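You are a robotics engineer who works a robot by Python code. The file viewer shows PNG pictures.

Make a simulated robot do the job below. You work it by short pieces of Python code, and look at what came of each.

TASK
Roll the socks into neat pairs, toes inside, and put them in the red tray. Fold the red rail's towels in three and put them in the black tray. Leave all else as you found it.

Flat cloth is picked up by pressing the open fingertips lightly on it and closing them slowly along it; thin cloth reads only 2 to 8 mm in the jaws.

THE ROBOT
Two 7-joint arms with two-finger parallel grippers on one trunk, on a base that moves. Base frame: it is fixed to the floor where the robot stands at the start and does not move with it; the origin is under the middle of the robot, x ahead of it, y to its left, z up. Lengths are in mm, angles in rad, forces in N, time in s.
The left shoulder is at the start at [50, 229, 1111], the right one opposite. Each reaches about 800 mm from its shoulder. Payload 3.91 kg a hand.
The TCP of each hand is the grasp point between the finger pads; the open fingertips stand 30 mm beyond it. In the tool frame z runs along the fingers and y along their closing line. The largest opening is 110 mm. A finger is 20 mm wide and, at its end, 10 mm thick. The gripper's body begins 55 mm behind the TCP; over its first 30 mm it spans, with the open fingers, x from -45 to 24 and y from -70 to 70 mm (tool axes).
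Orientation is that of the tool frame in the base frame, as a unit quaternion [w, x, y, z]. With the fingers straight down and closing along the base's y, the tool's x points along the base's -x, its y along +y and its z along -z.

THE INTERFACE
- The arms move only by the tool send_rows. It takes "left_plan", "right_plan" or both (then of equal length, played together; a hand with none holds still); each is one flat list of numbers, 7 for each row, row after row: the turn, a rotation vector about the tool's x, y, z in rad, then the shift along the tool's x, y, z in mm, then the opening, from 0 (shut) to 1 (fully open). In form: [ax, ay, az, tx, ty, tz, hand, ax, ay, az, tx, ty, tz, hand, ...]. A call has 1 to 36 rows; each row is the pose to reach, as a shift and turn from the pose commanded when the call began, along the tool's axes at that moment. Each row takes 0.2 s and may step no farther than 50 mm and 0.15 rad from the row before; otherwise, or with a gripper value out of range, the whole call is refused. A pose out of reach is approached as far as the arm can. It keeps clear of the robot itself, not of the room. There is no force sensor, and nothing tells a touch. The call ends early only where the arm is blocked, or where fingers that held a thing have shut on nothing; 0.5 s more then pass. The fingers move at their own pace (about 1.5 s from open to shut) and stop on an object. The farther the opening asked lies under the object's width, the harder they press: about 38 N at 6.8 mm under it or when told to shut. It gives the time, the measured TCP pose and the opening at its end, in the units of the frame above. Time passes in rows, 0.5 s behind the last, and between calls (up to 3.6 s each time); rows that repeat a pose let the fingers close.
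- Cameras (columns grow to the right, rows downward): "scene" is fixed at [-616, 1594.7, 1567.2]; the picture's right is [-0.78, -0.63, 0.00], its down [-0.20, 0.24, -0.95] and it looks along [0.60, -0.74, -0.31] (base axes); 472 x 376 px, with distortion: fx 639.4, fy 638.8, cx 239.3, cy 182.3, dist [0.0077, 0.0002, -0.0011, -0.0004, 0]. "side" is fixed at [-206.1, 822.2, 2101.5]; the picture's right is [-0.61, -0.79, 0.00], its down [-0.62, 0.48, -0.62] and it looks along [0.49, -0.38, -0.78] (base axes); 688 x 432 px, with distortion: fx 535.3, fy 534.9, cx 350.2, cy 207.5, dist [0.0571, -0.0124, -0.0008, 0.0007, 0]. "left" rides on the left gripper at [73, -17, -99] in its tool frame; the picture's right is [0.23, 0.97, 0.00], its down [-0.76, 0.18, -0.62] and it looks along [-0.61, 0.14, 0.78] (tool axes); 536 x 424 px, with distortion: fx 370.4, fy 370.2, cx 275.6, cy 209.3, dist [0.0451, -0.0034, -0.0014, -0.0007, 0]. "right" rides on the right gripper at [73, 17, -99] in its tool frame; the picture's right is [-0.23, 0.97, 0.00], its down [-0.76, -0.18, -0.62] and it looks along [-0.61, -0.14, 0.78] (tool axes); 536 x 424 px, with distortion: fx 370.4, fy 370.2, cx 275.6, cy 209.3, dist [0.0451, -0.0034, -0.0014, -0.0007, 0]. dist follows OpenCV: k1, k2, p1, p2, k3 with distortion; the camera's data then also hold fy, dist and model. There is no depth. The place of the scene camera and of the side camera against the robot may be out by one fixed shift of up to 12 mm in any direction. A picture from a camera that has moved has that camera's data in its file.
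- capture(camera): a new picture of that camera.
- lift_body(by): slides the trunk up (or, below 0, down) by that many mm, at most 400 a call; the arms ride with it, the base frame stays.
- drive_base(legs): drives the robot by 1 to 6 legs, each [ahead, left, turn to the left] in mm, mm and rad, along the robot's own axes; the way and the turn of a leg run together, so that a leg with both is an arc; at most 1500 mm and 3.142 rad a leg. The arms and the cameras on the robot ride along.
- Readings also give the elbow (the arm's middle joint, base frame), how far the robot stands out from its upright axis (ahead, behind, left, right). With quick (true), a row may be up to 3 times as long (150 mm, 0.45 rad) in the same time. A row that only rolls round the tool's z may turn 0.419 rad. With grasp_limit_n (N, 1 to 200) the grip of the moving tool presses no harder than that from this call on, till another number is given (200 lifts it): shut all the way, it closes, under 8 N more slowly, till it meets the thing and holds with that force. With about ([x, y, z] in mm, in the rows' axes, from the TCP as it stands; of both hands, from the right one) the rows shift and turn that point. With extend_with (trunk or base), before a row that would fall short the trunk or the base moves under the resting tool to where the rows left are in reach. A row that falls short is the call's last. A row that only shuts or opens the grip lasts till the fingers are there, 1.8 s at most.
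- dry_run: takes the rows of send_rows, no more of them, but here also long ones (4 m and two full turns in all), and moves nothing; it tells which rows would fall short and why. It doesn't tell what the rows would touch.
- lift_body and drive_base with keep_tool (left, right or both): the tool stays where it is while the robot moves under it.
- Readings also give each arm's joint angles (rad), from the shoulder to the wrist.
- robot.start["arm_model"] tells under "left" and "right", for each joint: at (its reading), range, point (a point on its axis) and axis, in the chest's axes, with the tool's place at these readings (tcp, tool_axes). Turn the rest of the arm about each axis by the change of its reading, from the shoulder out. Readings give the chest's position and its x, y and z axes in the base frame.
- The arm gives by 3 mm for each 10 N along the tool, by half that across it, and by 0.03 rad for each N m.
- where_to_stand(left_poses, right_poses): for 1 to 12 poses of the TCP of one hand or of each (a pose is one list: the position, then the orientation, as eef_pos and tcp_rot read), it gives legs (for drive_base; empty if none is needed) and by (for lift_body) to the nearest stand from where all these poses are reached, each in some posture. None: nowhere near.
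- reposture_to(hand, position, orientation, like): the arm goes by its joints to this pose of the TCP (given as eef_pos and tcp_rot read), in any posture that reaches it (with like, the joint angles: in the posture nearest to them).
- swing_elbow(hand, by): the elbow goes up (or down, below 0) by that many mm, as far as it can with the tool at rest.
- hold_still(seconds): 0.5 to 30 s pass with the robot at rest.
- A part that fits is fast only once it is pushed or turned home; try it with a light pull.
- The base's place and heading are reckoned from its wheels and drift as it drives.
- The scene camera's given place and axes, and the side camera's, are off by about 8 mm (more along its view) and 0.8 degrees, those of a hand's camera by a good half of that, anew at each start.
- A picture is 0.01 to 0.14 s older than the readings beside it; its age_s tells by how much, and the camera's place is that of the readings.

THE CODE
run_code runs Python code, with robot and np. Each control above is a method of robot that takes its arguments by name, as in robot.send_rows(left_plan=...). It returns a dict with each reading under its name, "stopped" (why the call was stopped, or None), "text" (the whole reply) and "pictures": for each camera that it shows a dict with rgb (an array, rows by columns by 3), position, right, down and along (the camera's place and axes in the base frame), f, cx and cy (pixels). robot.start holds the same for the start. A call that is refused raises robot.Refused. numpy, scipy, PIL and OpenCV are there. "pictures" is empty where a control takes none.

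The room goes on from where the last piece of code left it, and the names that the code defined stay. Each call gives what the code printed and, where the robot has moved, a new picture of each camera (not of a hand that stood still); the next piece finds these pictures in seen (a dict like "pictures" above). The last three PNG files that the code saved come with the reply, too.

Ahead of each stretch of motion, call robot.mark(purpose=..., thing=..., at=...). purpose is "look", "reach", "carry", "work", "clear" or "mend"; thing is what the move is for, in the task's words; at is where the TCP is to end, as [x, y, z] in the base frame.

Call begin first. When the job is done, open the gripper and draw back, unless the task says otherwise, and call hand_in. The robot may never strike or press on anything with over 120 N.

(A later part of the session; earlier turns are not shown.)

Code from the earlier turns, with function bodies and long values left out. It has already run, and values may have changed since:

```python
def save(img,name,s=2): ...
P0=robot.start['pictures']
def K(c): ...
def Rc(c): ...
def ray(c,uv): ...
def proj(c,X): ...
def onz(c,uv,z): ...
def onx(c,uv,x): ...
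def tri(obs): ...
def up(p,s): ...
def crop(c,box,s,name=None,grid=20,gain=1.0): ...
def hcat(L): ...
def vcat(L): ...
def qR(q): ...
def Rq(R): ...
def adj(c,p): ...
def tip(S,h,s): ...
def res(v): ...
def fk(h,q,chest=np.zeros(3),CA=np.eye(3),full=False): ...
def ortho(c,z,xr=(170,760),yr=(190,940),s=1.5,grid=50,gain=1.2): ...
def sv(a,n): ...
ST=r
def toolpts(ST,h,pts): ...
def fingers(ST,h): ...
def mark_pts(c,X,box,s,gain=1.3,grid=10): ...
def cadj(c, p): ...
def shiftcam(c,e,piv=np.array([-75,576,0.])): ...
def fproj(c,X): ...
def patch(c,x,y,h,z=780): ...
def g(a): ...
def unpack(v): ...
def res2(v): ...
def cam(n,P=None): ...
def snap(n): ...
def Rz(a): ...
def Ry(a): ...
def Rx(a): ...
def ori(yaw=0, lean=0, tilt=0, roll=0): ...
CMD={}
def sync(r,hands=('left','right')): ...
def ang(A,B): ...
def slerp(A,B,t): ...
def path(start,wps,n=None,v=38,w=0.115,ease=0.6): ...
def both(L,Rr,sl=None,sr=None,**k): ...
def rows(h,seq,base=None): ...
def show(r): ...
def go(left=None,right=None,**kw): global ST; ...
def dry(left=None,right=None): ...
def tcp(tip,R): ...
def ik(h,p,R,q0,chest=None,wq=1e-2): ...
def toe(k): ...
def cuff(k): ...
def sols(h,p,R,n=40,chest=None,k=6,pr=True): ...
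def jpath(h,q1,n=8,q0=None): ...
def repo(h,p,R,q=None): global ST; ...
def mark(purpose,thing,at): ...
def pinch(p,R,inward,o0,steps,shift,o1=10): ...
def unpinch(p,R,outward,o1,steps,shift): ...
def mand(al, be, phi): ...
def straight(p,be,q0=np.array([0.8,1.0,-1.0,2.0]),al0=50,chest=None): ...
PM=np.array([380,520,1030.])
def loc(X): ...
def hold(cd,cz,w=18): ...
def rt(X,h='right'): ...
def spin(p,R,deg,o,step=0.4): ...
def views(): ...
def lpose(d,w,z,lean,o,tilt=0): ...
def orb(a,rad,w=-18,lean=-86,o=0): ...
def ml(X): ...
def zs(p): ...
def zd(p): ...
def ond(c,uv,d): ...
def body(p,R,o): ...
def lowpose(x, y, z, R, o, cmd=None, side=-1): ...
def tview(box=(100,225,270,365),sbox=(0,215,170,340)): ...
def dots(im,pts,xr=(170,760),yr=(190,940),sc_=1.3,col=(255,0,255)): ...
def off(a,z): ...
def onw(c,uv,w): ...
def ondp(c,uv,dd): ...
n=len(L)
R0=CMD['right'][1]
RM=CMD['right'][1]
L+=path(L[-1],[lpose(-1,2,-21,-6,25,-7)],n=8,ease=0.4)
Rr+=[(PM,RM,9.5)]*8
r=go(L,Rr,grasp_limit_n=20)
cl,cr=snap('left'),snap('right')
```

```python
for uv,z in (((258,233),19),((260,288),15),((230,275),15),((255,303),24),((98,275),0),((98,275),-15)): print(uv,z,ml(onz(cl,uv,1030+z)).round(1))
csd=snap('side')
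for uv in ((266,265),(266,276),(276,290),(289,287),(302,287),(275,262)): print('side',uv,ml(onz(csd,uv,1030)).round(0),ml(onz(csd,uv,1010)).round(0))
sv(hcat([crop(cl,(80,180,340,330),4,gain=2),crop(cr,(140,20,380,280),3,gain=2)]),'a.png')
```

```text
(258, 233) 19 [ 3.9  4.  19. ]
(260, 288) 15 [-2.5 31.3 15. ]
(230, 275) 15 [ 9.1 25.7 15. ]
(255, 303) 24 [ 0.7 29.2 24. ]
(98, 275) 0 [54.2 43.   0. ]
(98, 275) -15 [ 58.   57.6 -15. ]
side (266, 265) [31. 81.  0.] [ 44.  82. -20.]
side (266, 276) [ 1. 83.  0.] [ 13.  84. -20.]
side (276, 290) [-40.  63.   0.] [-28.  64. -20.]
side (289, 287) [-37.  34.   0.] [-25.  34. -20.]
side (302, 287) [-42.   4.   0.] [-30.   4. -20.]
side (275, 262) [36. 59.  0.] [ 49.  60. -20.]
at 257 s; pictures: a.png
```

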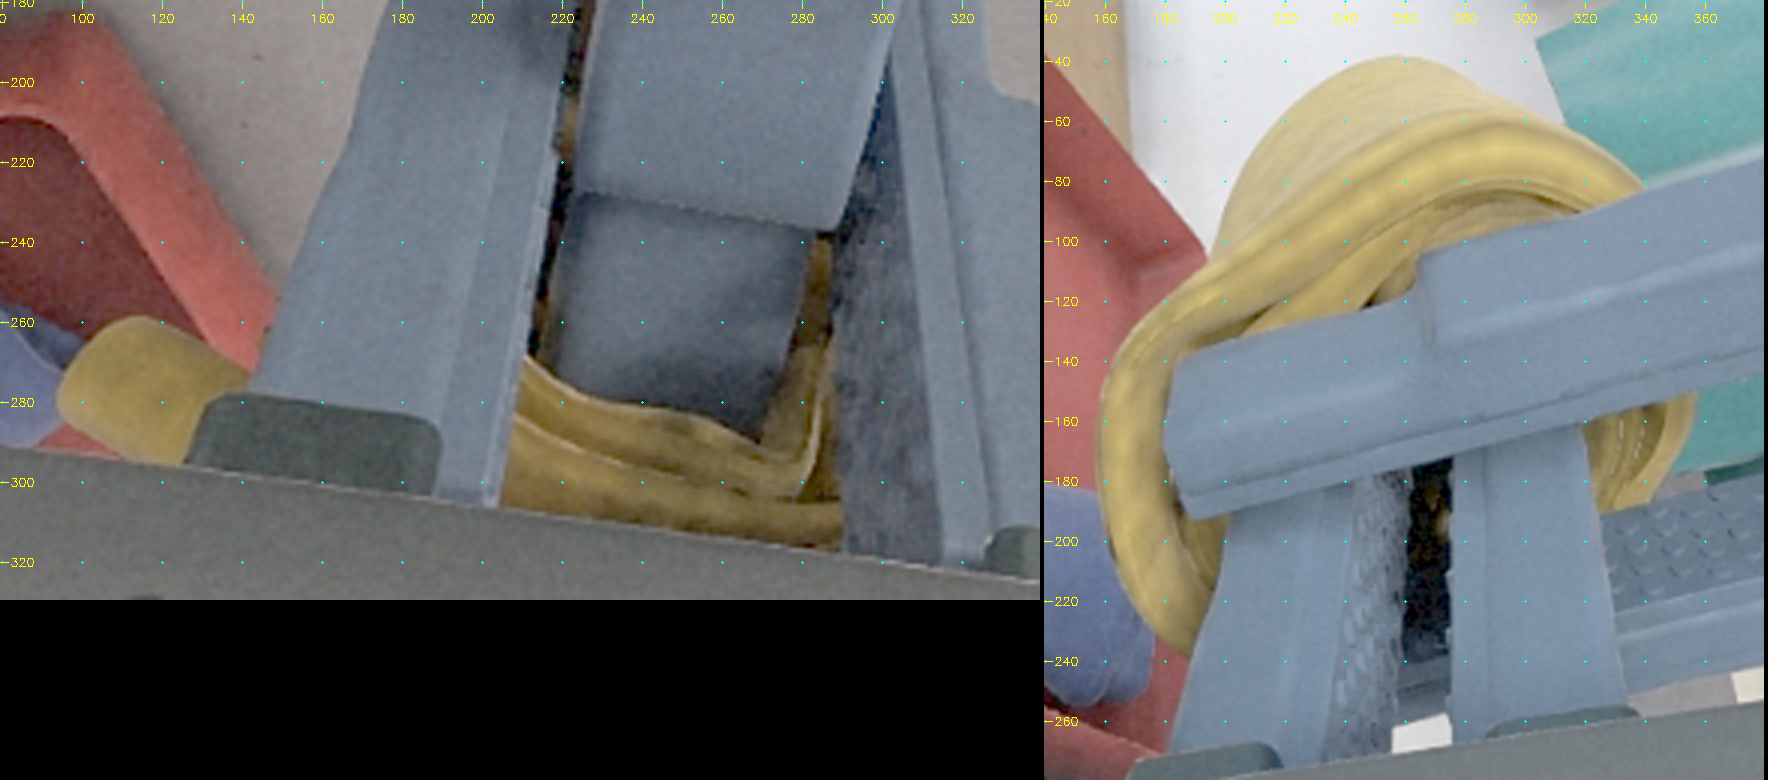

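```python
def tool_on(c,h,uv,ax,val):
    p=np.array(ST[h+'_eef_pos']); R=qR(ST[h+'_tcp_rot'])
    o=R.T@(c['position']-p); d=R.T@ray(c,uv); return o+d*(val-o[ax])/d[ax]
print('left own step',tool_on(cl,'left',(180,177),0,10).round(1),tool_on(cl,'left',(193,177),0,10).round(1),'tip',tool_on(cl,'left',(228,140),0,10).round(1))
# right tool frame coordinates of things seen by the left camera
for uv,y in (((222,227),20),((289,237),20),((222,229),14.7),((272,290),14.7),((218,272),14.7),((245,282),14.7),((245,295),18),((245,307),22),((284,240),8)):
    print(uv,tool_on(cl,'right',uv,1,y).round(1))
for uv,x in (((295,62),30),((300,85),25),((300,92),20),((262,105),15),((215,125),20),((235,125),15)): print('R',uv,tool_on(cr,'right',uv,0,x).round(1))
for uv,y in (((160,165),-33),((180,165),-27),((185,235),-27),((355,160),32),((335,165),24),((325,170),18)): print('Ry',uv,tool_on(cr,'right',uv,1,y).round(1))
for uv in ((268,178),(268,195),(268,215),(268,230)): print('slot',uv,[tool_on(cr,'right',uv,0,x).round(0) for x in (10,0,-10,-20)])
sv(hcat([crop(cr,(230,150,370,250),7,gain=2.6),crop(csd,(255,250,335,300),11,gain=1.8,grid=10)]),'a.png')
```

```text
left own step [ 10.  -26.   -0.3] [ 10.  -22.3   0.9] tip [ 10.  -14.1  28.4]
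(222, 227) [-12.1  20.    3.3]
(289, 237) [ 8.4 20.   2.9]
(222, 229) [-12.1  14.7   7.9]
(272, 290) [ 9.1 14.7 31. ]
(218, 272) [-10.9  14.7  26.4]
(245, 282) [-1.  14.7 29.1]
(245, 295) [-0.3 18.  32. ]
(245, 307) [ 0.2 22.  33.6]
(284, 240) [ 9.6  8.  13.2]
R (295, 62) [30.  16.7 33.7]
R (300, 85) [25.  17.2 24.5]
R (300, 92) [20.  16.6 31. ]
R (262, 105) [15.   0.7 38.9]
R (215, 125) [ 20.  -14.5  18. ]
R (235, 125) [15.  -9.3 25.7]
Ry (160, 165) [ 16.4 -33.    3.5]
Ry (180, 165) [ 14.4 -27.    4.7]
Ry (185, 235) [ -0.3 -27.  -14.7]
Ry (355, 160) [-2.2 32.  13.4]
Ry (335, 165) [ 7.9 24.  -2.9]
Ry (325, 170) [ 216.2   18.  -318.8]
slot (268, 178) [array([10.,  3., -6.]), array([0., 0., 9.]), array([-10.,  -3.,  24.]), array([-20.,  -5.,  40.])]
slot (268, 195) [array([ 10.,   3., -15.]), array([ 0.,  0., -1.]), array([-10.,  -2.,  12.]), array([-20.,  -5.,  26.])]
slot (268, 215) [array([ 10.,   3., -25.]), array([  0.,   1., -12.]), array([-10.,  -2.,   0.]), array([-20.,  -5.,  13.])]
slot (268, 230) [array([ 10.,   3., -31.]), array([  0.,   1., -19.]), array([-10.,  -2.,  -8.]), array([-20.,  -5.,   4.])]
at 257 s; pictures: a.png
```

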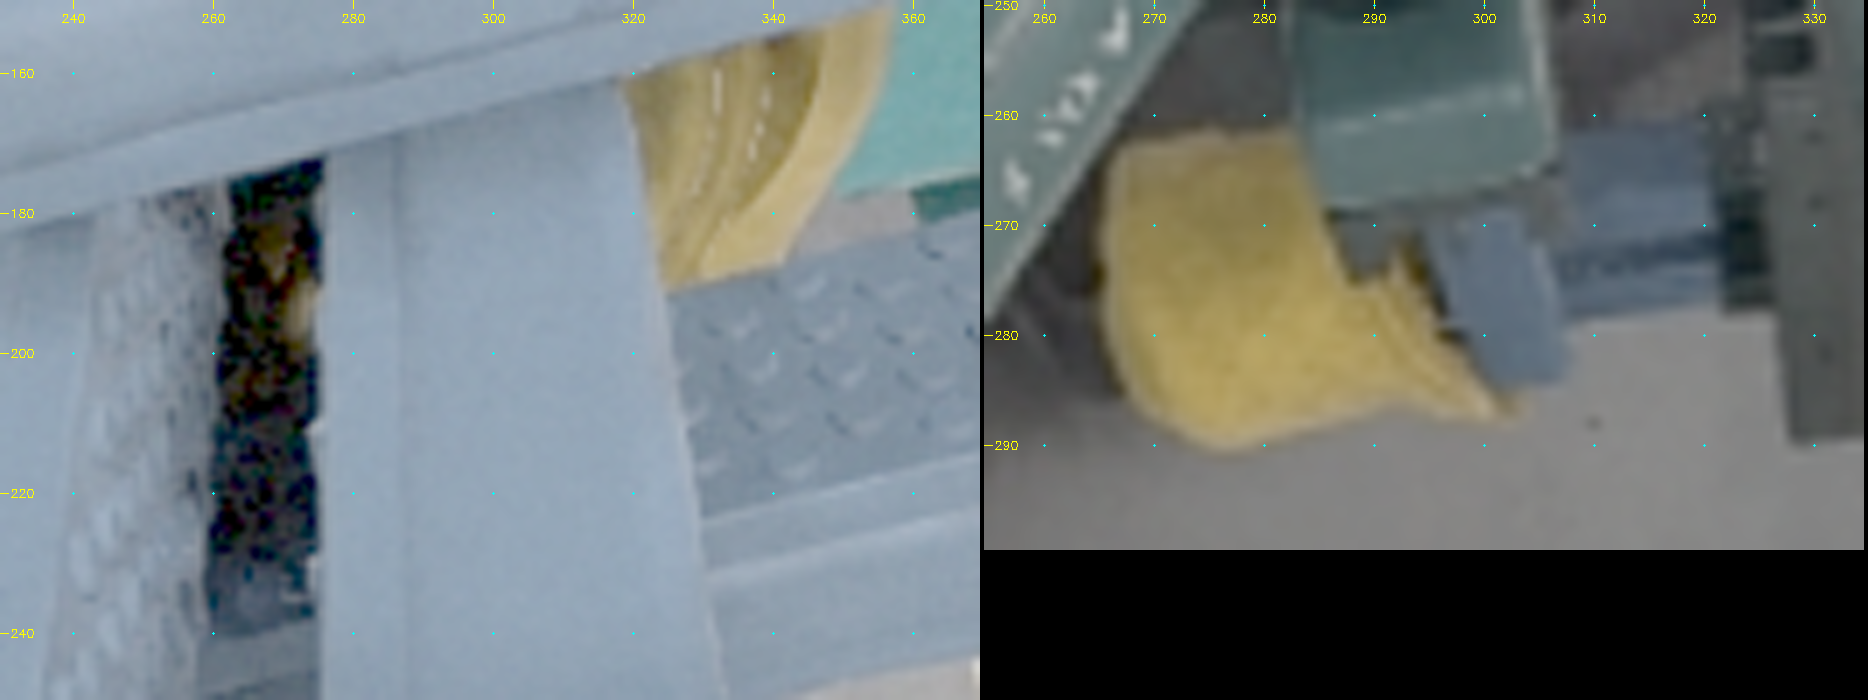

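```python
PM2=PM+[0,0,2.5]
mark('work','yellow roll',PM2)
r=go(None,[(PM2,RM,0)]*3,grasp_limit_n=15)
cl,cr=snap('left'),snap('right'); csd=snap('side')
sv(hcat([crop(cl,(80,180,340,330),3.5,gain=2),crop(cr,(140,20,380,280),2.4,gain=2),crop(csd,(255,250,335,300),7,gain=1.8,grid=10)]),'a.png')
```

```text
left [ 384.4  522.6 1038.9] err [-0.31 -0.71  0.29] 0.007 grip 24.8 q [1.806, 0.024, -1.536, 1.157, -1.208, 1.737, -0.885] elb [275.9, 791.9, 1183.1]
right [ 380.2  520.3 1032.3] err [ 0.2  0.3 -0.2] 0.002 grip 3.5 q [1.141, 1.018, -1.351, 2.142, -0.871, -0.009, -2.396] elb [139.1, 93.1, 1038.9]
t 258.4 chest [-75.7, 575.9, 1109.9] stopped: None
at 259 s; pictures: scene, right, side
```

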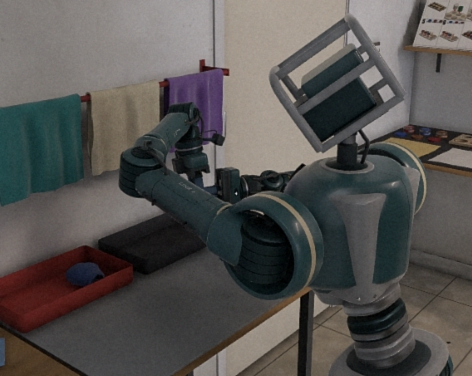

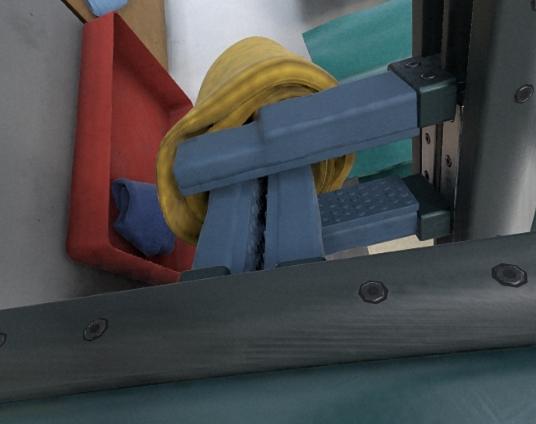

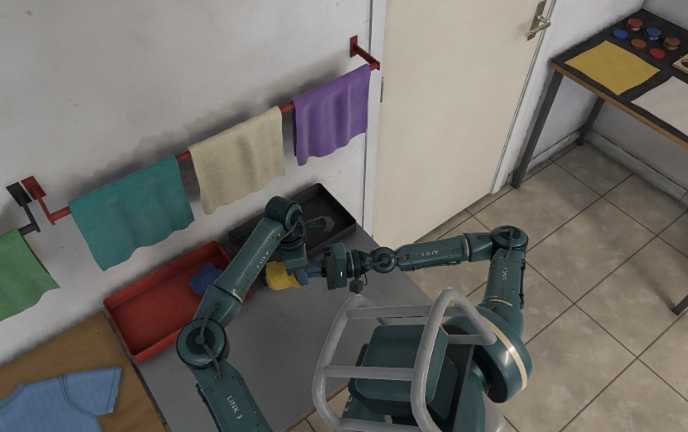

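```python
L=[lpose(-1,-3,-19,-6,25,-7),lpose(0,-9,-15,-7,27,-6),lpose(2,-12,-12,-9,50,-2),lpose(5,-12,-12,-11,75,3),lpose(8,-10,-13,-13,98,8)]
mark('reach','yellow roll',lpose(13,54,-22,-22,0,28)[0])
r=go(L,grasp_limit_n=200)
cl,cr=snap('left'),snap('right'); csd=snap('side')
sv(hcat([crop(cl,(60,100,480,330),2.2,gain=1.8),crop(cr,(100,0,420,300),2.2,gain=2)]),'a.png'); sv(hcat([crop(csd,(245,240,335,305),9,gain=1.8,grid=10),crop(snap('scene'),(130,130,250,230),6,gain=1.8,grid=0)]),'b.png')
```

```text
left [ 381.3  515.2 1045.9] err [-0.57 -0.09 -0.05] 0.006 grip 97.6 q [1.791, 0.185, -1.48, 1.442, -1.312, 1.47, -0.749] elb [274.9, 841.9, 1179.0]
right [ 380.2  520.2 1032.4] err [ 0.2  0.2 -0.1] 0.002 grip 3.5 q [1.141, 1.018, -1.351, 2.14, -0.871, -0.009, -2.396] elb [139.1, 93.1, 1038.9]
t 260.0 chest [-75.7, 575.8, 1109.9] stopped: None
at 261 s; pictures: scene, left, side, a.png, b.png
```

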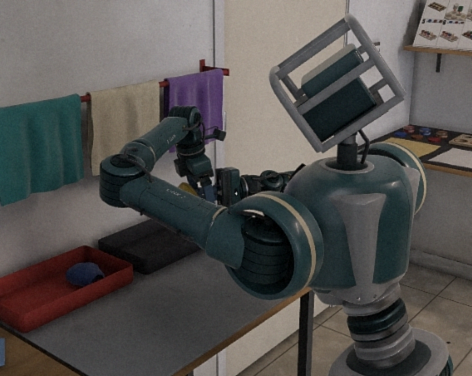

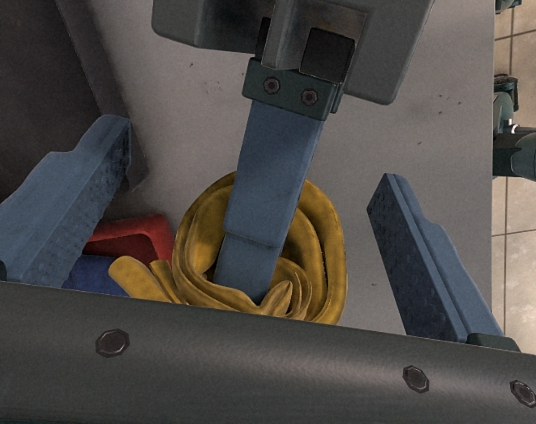

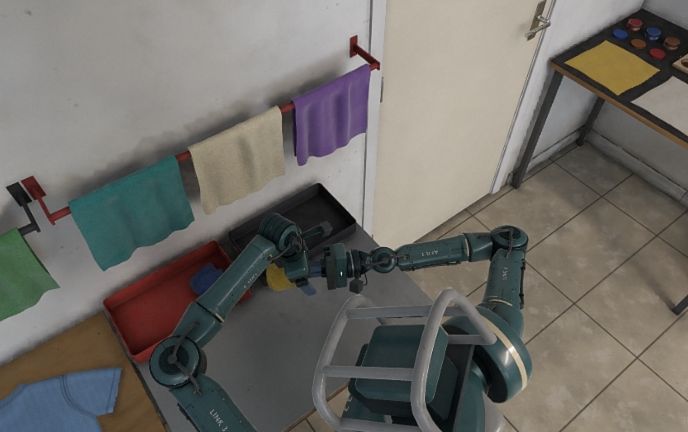

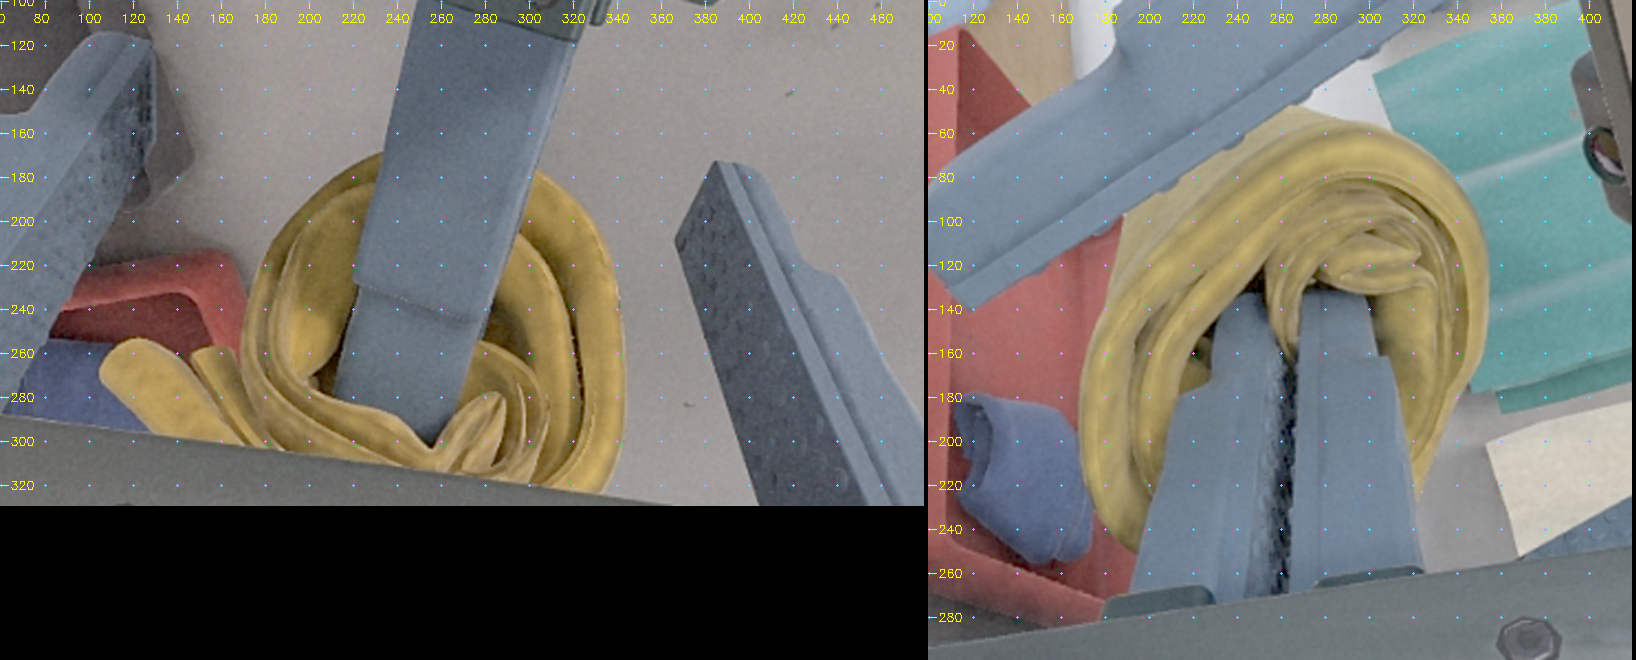

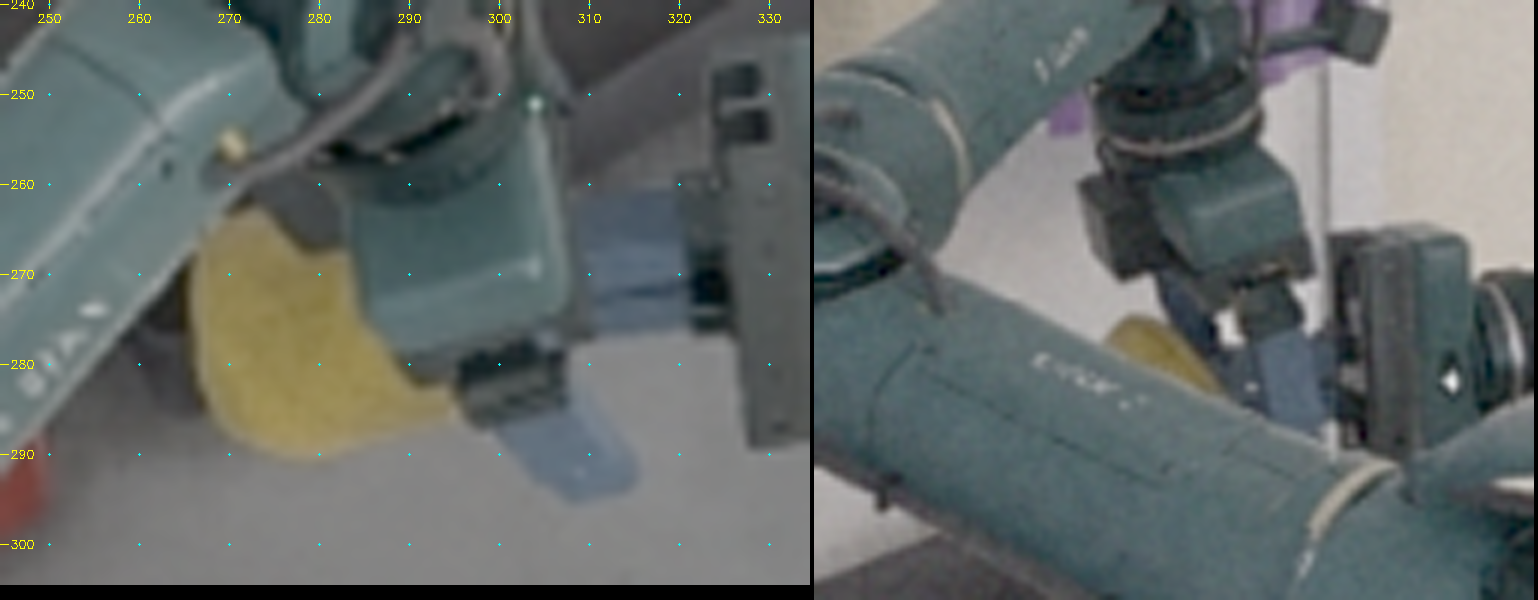

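```python
L=path(CMD['left'],[lpose(13,18,-17,-18,100,19),lpose(16.4,48,-21.6,-22,100,28)],n=6)
r=dry(L)
if 'every row' in r['text']:
    r=go(L)
    cl,cr=snap('left'),snap('right'); csd=snap('side')
    sv(hcat([crop(cl,(60,40,480,330),2.2,gain=1.8),crop(cr,(100,0,420,300),2.2,gain=2)]),'a.png'); sv(hcat([crop(csd,(245,240,335,305),9,gain=1.8,grid=10),crop(snap('scene'),(130,130,250,230),6,gain=1.8,grid=0)]),'b.png')
```

```text
every row is in reach
left [ 408.7  569.9 1032.8] err [-0.03 -0.45 -0.16] 0.003 grip 100.4 q [1.693, 0.527, -1.475, 1.778, -1.545, 1.105, -0.668] elb [250.1, 943.9, 1147.0]
right [ 380.3  520.2 1032.3] err [ 0.3  0.2 -0.2] 0.002 grip 3.5 q [1.136, 1.016, -1.346, 2.14, -0.873, -0.007, -2.398] elb [139.0, 94.1, 1038.8]
t 262.3 chest [-75.6, 575.7, 1110.8] stopped: None
at 262 s; pictures: scene, left, side, a.png, b.png
```

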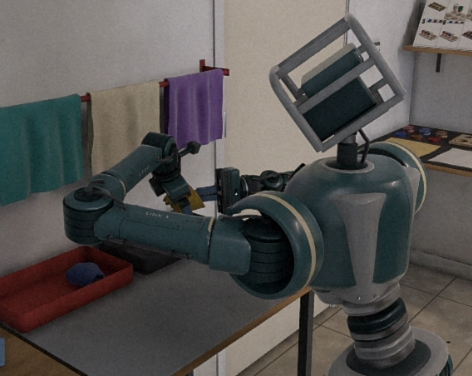

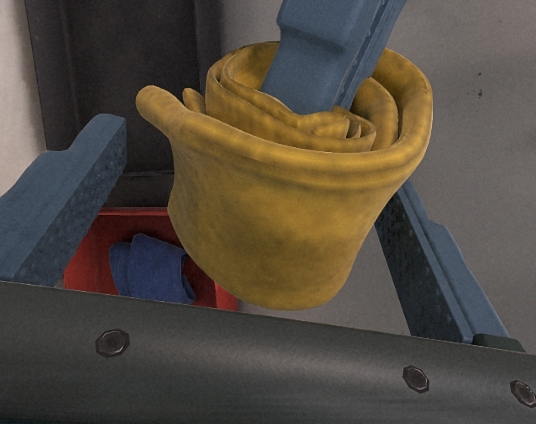

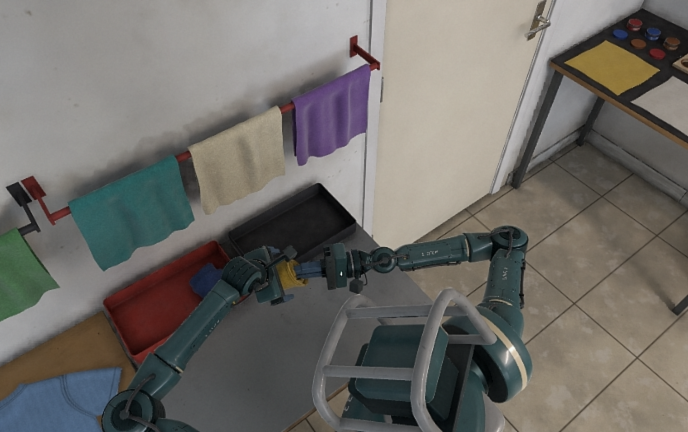

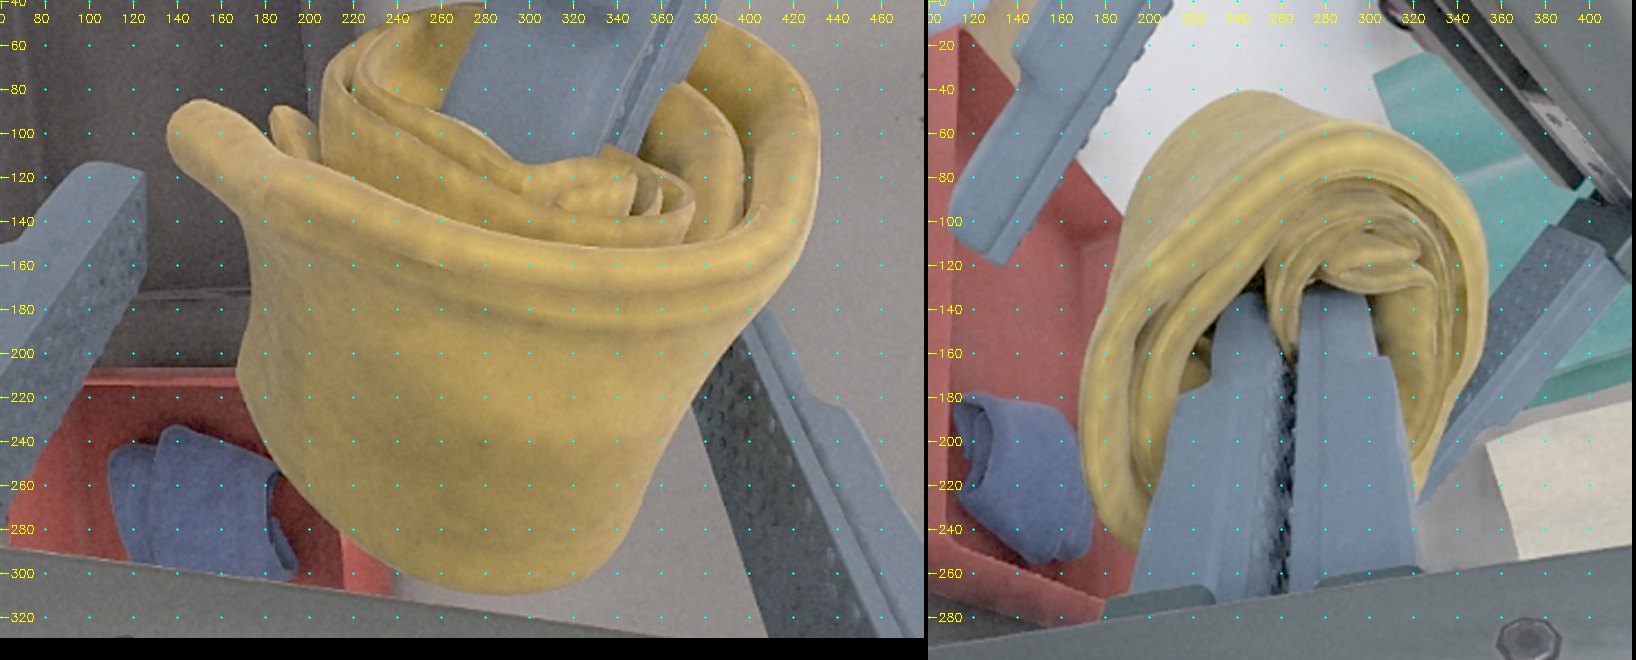

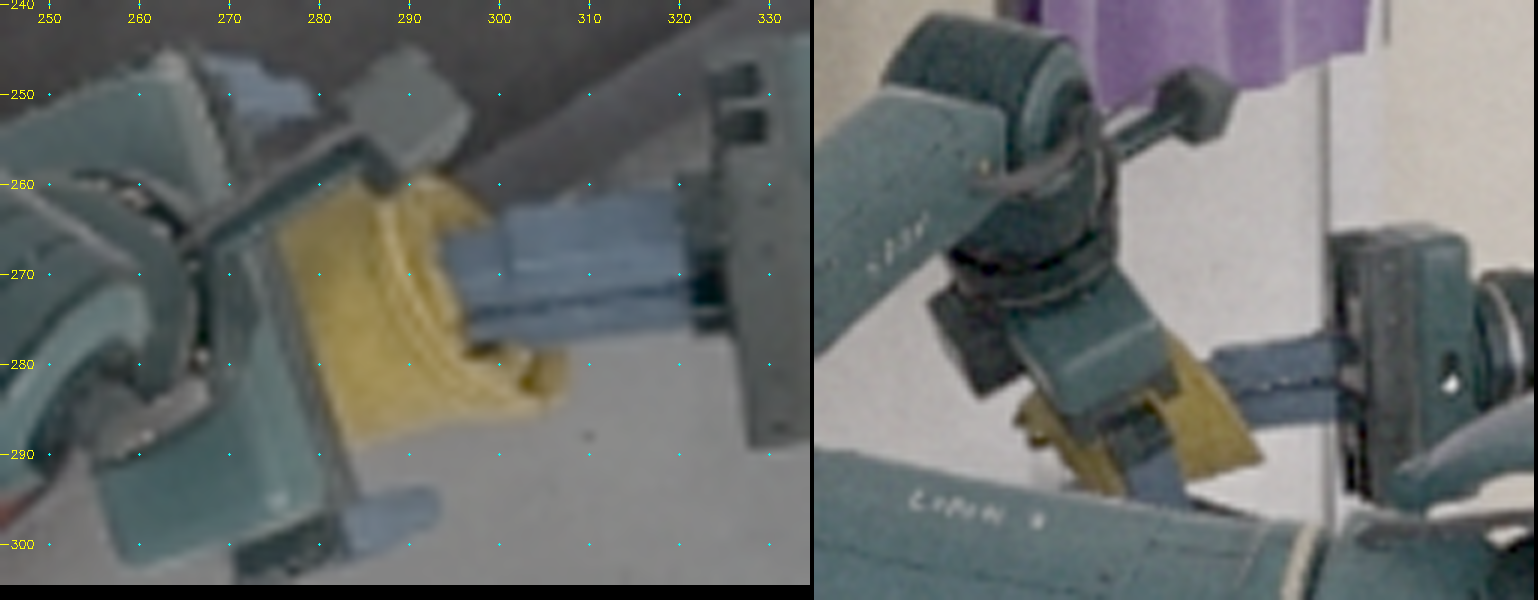

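```python
L=[lpose(15,48,-23,-22,84,28),lpose(13,48,-25,-22,68,28),lpose(11.5,48,-26,-22,52,28),lpose(10.5,48,-27,-22,38,28),lpose(10.5,48,-27,-22,34,28)]
r=go(L)
r=go([lpose(10.5,48,-27,-22,0,28)]*2,grasp_limit_n=10)
cl,cr=snap('left'),snap('right'); csd=snap('side')
sv(hcat([crop(cl,(100,0,480,330),2.4,gain=1.8),crop(cr,(100,0,420,300),2.4,gain=2)]),'a.png'); sv(hcat([crop(csd,(245,240,335,305),9,gain=1.8,grid=10),crop(snap('scene'),(130,130,250,230),6,gain=1.8,grid=0)]),'b.png')
```

```text
left [ 404.   572.7 1027.8] err [ 0.5  -0.36  0.24] 0.002 grip 31.5 q [1.684, 0.545, -1.478, 1.806, -1.56, 1.094, -0.653] elb [248.0, 948.0, 1144.0]
right [ 380.1  520.4 1032.3] err [ 0.1  0.4 -0.2] 0.004 grip 3.5 q [1.136, 1.016, -1.346, 2.14, -0.873, -0.007, -2.396] elb [139.0, 93.0, 1039.2]
t 263.9 chest [-75.7, 575.8, 1110.8] stopped: None
left [ 404.1  572.9 1028. ] err [ 0.6  -0.16  0.44] 0.005 grip 18.5 q [1.684, 0.545, -1.478, 1.808, -1.564, 1.093, -0.649] elb [248.0, 948.0, 1144.0]
right [ 380.   520.2 1032.2] err [ 0.   0.2 -0.3] 0.004 grip 3.8 q [1.136, 1.018, -1.346, 2.14, -0.873, -0.005, -2.396] elb [139.0, 93.0, 1039.2]
t 265.4 chest [-75.7, 575.8, 1110.8] stopped: None
at 266 s; pictures: scene, left, side, a.png, b.png
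```

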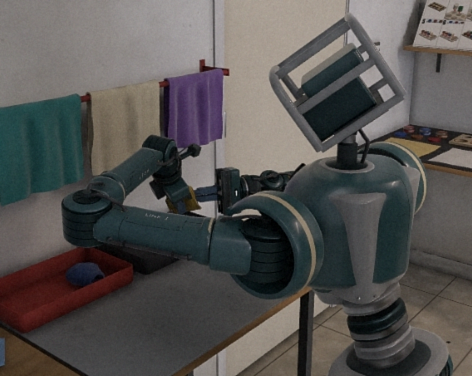

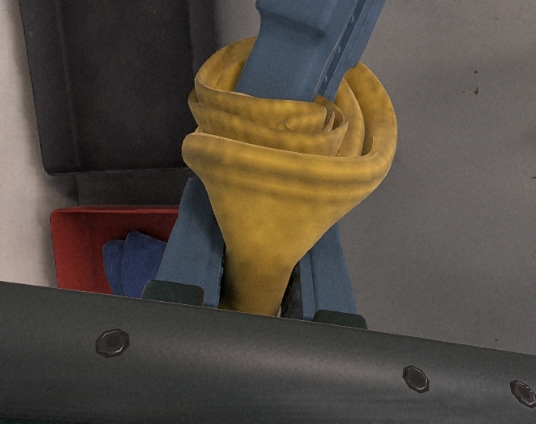

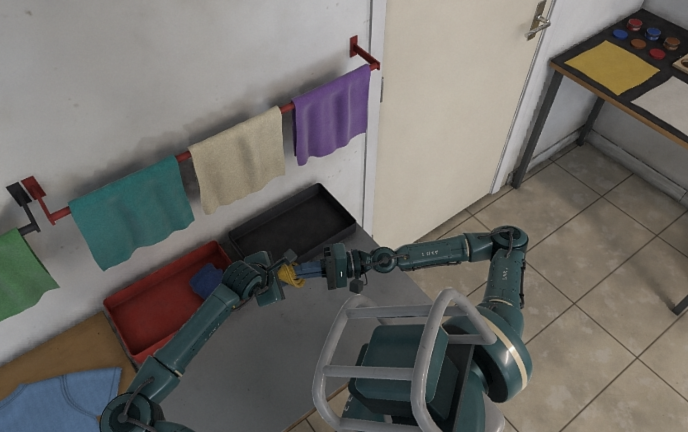

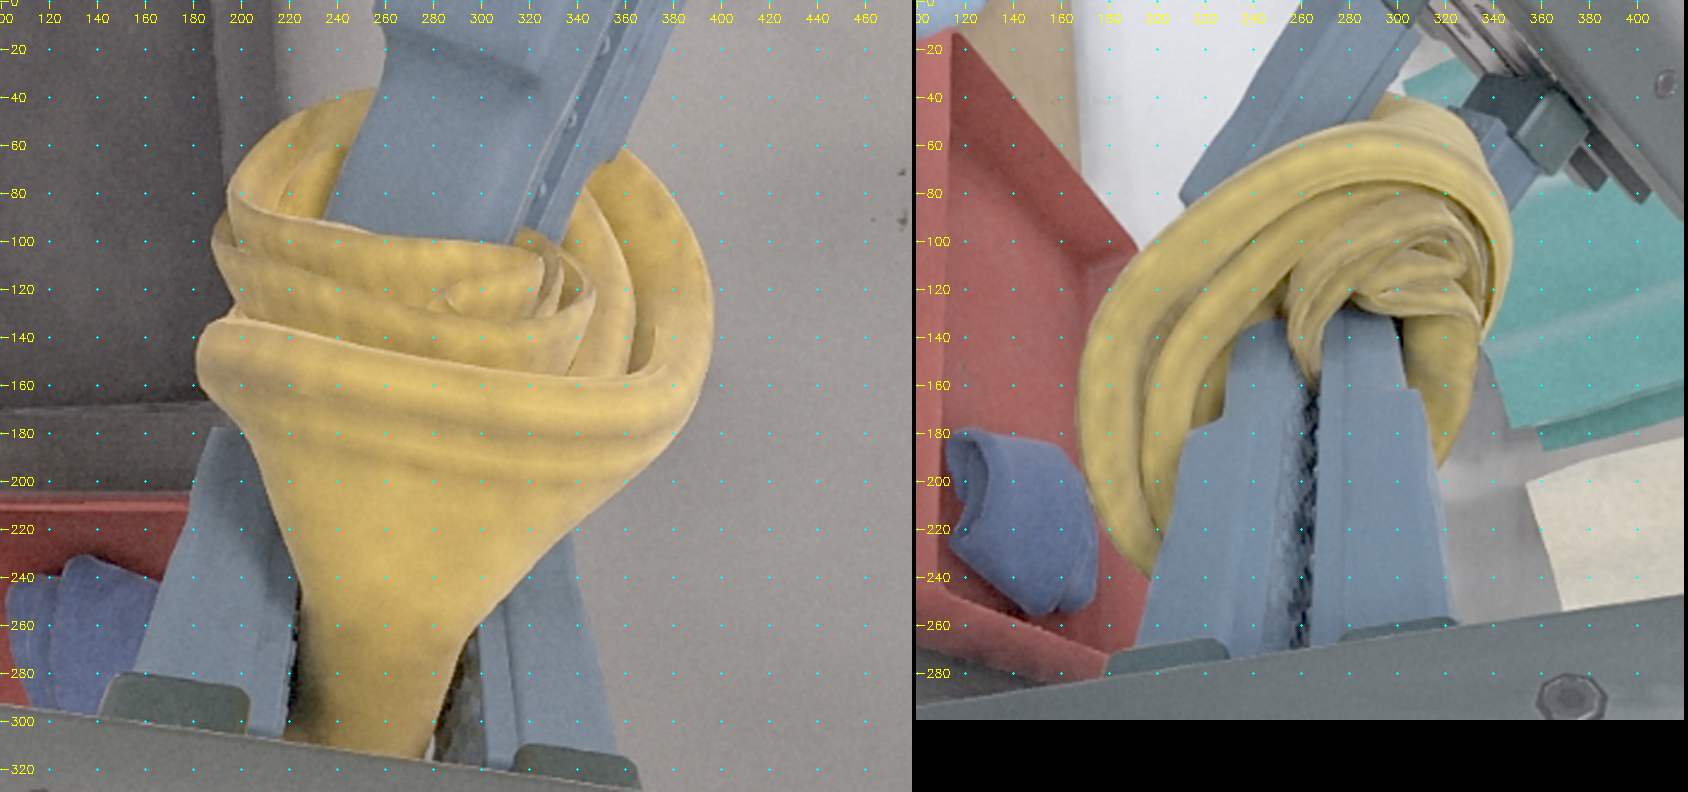

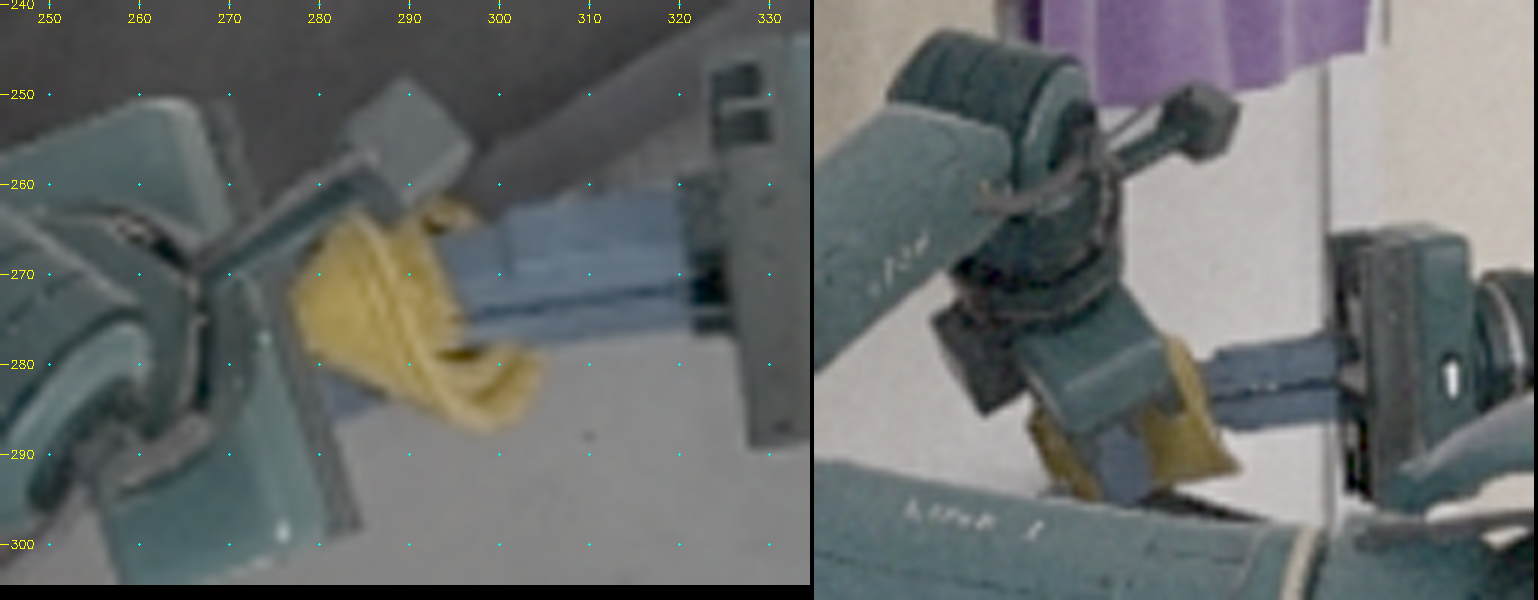

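```python
Rr=[(PM2,RM,12)]*2+[(PM2,RM,12)]*5
L=[CMD['left']]*2+path(CMD['left'],[lpose(12,92,-24,-22,0,28)],n=5)
mark('work','yellow roll',L[-1][0])
r=go(L,Rr)
cl,cr=snap('left'),snap('right'); csd=snap('side')
sv(hcat([crop(cl,(100,0,480,330),2.4,gain=1.8),crop(cr,(140,0,380,200),3.6,gain=2)]),'a.png'); sv(hcat([crop(csd,(225,240,335,305),8,gain=1.8,grid=10),crop(snap('scene'),(110,130,250,230),6,gain=1.8,grid=0)]),'b.png')
```

```text
left [ 425.2  611.8 1030.4] err [ 0.11  0.37 -0.16] 0.003 grip 17.5 q [1.663, 0.628, -1.452, 1.765, -1.501, 1.115, -0.794] elb [235.9, 971.2, 1138.0]
right [ 380.1  520.  1032.4] err [ 0.1  0.  -0.1] 0.004 grip 11.5 q [1.136, 1.018, -1.346, 2.14, -0.873, -0.005, -2.396] elb [139.0, 93.0, 1039.2]
t 267.6 chest [-75.6, 575.8, 1110.8] stopped: None
at 268 s; pictures: scene, right, left, side, a.png, b.png
```

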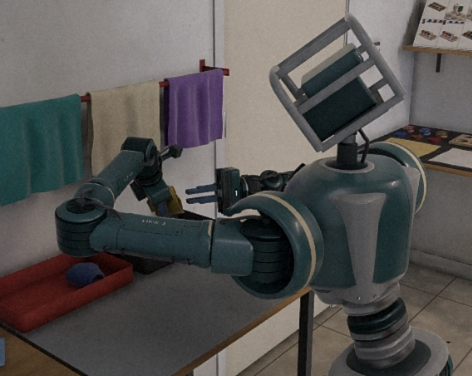

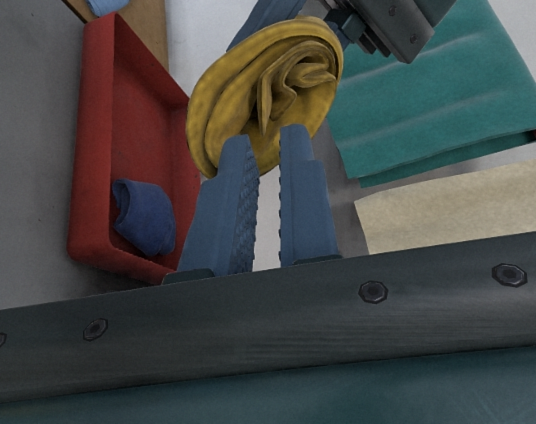

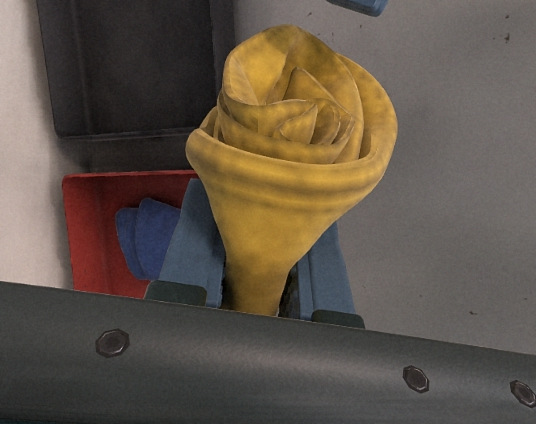

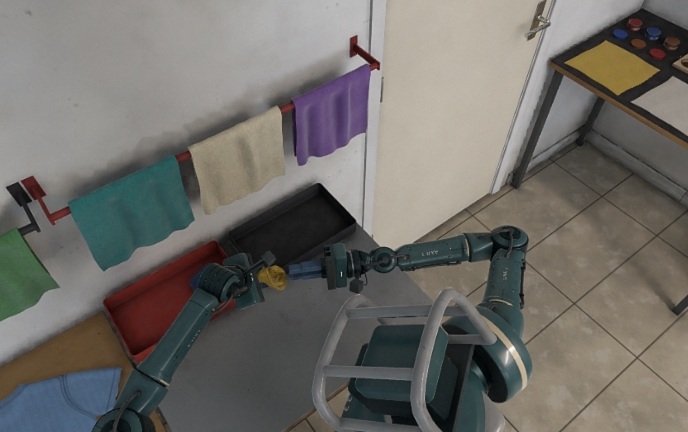

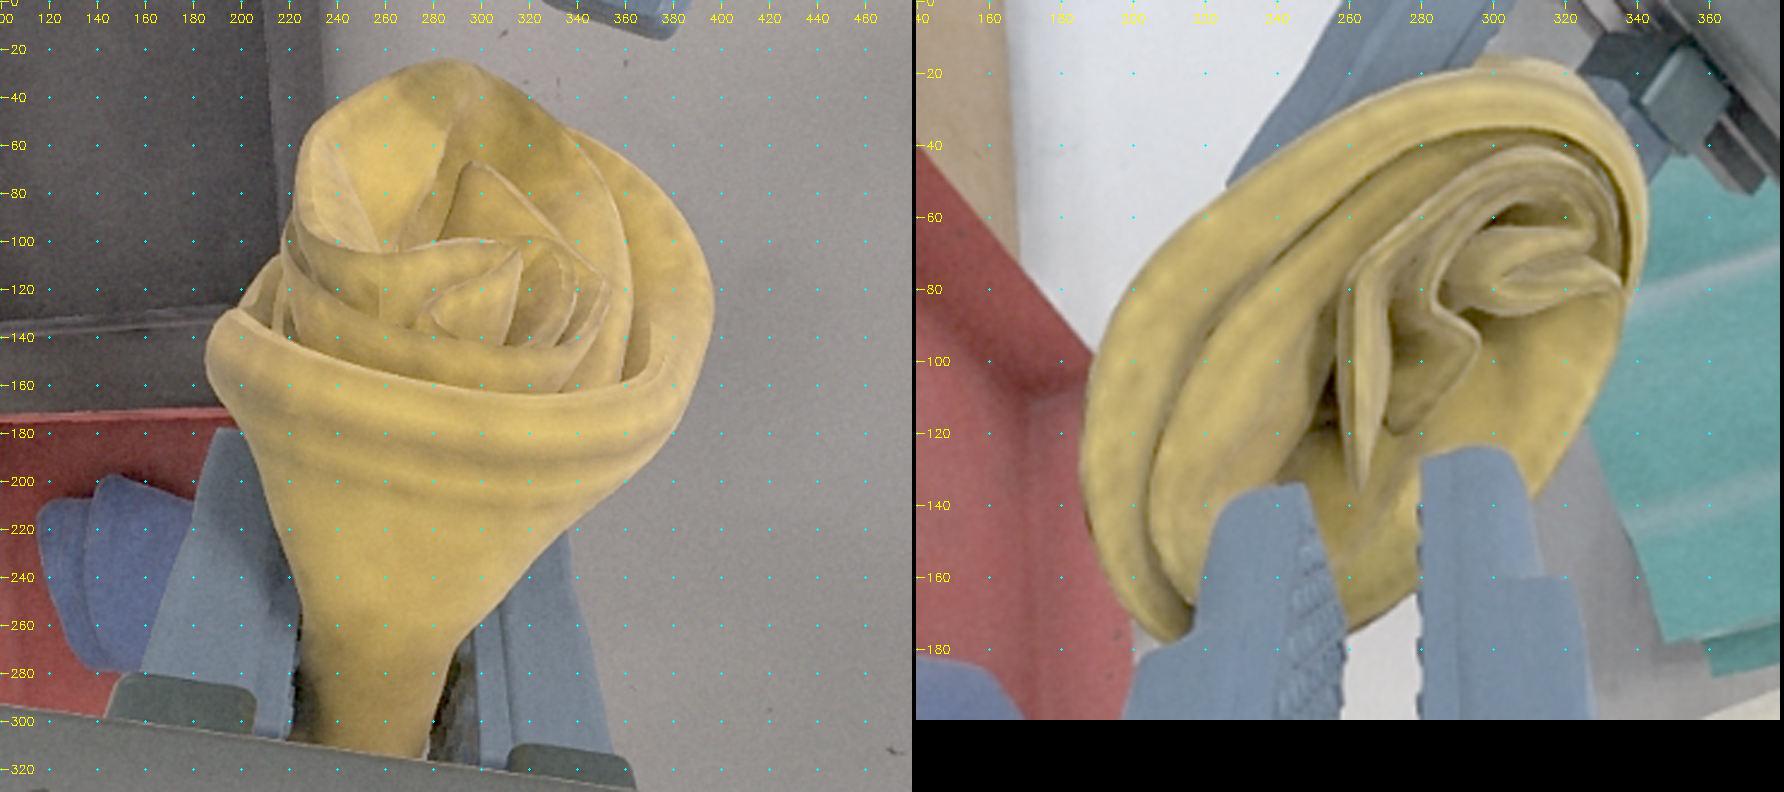

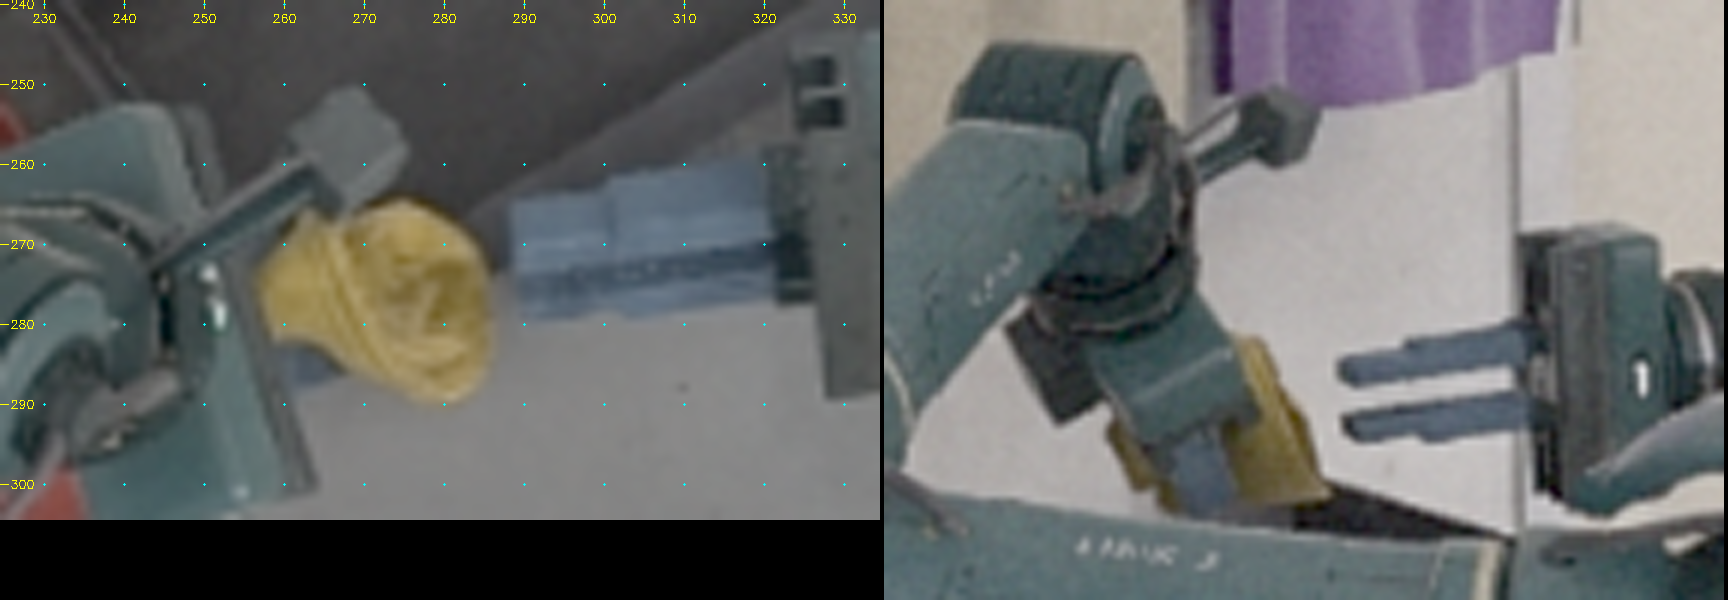

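```python
for uv,x in (((215,108),30),((215,108),20),((190,150),33),((290,25),40),((290,25),30),((396,120),38),((290,165),33),((228,55),35)): print(uv,x,tool_on(cl,'left',uv,0,x).round(0))
for uv,x in (((188,130),38),((215,178),38),((342,60),30),((300,17),30),((300,17),15)): print('R',uv,x,tool_on(cr,'left',uv,0,x).round(0))
csc=snap('scene')
for uv in ((165,198),(172,213),(198,212),(185,187)): print('S',uv,tool_on(csc,'left',uv,1,0).round(0))
print(type(P0),P0.keys() if isinstance(P0,dict) else '')
s0=dict(csd); s0['rgb']=P0['side']['rgb']
xr,yr=(500,780),(520,980)
sv(hcat([ortho(s0,823,xr,yr,2,grid=20,gain=1.5),ortho(csd,823,xr,yr,2,grid=20,gain=1.5)]),'a.png')
```

```text
(215, 108) 30 [ 30. -19.   9.]
(215, 108) 20 [ 20. -21.  31.]
(190, 150) 33 [ 33. -22. -22.]
(290, 25) 40 [40.  4. 90.]
(290, 25) 30 [ 30.   8. 139.]
(396, 120) 38 [38. 34. 10.]
(290, 165) 33 [ 33.   2. -20.]
(228, 55) 35 [ 35. -20.  43.]
R (188, 130) 38 [38. 32. 40.]
R (215, 178) 38 [38.  8. 53.]
R (342, 60) 30 [ 30. -14. -29.]
R (300, 17) 30 [ 30.  16. -29.]
R (300, 17) 15 [ 15.  11. -32.]
S (165, 198) [16.  0.  3.]
S (172, 213) [20.  0. 72.]
S (198, 212) [ 85.   0. 123.]
S (185, 187) [71. -0.  3.]
<class 'dict'> dict_keys(['scene', 'right', 'left', 'side'])
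at 268 s; pictures: a.png
```

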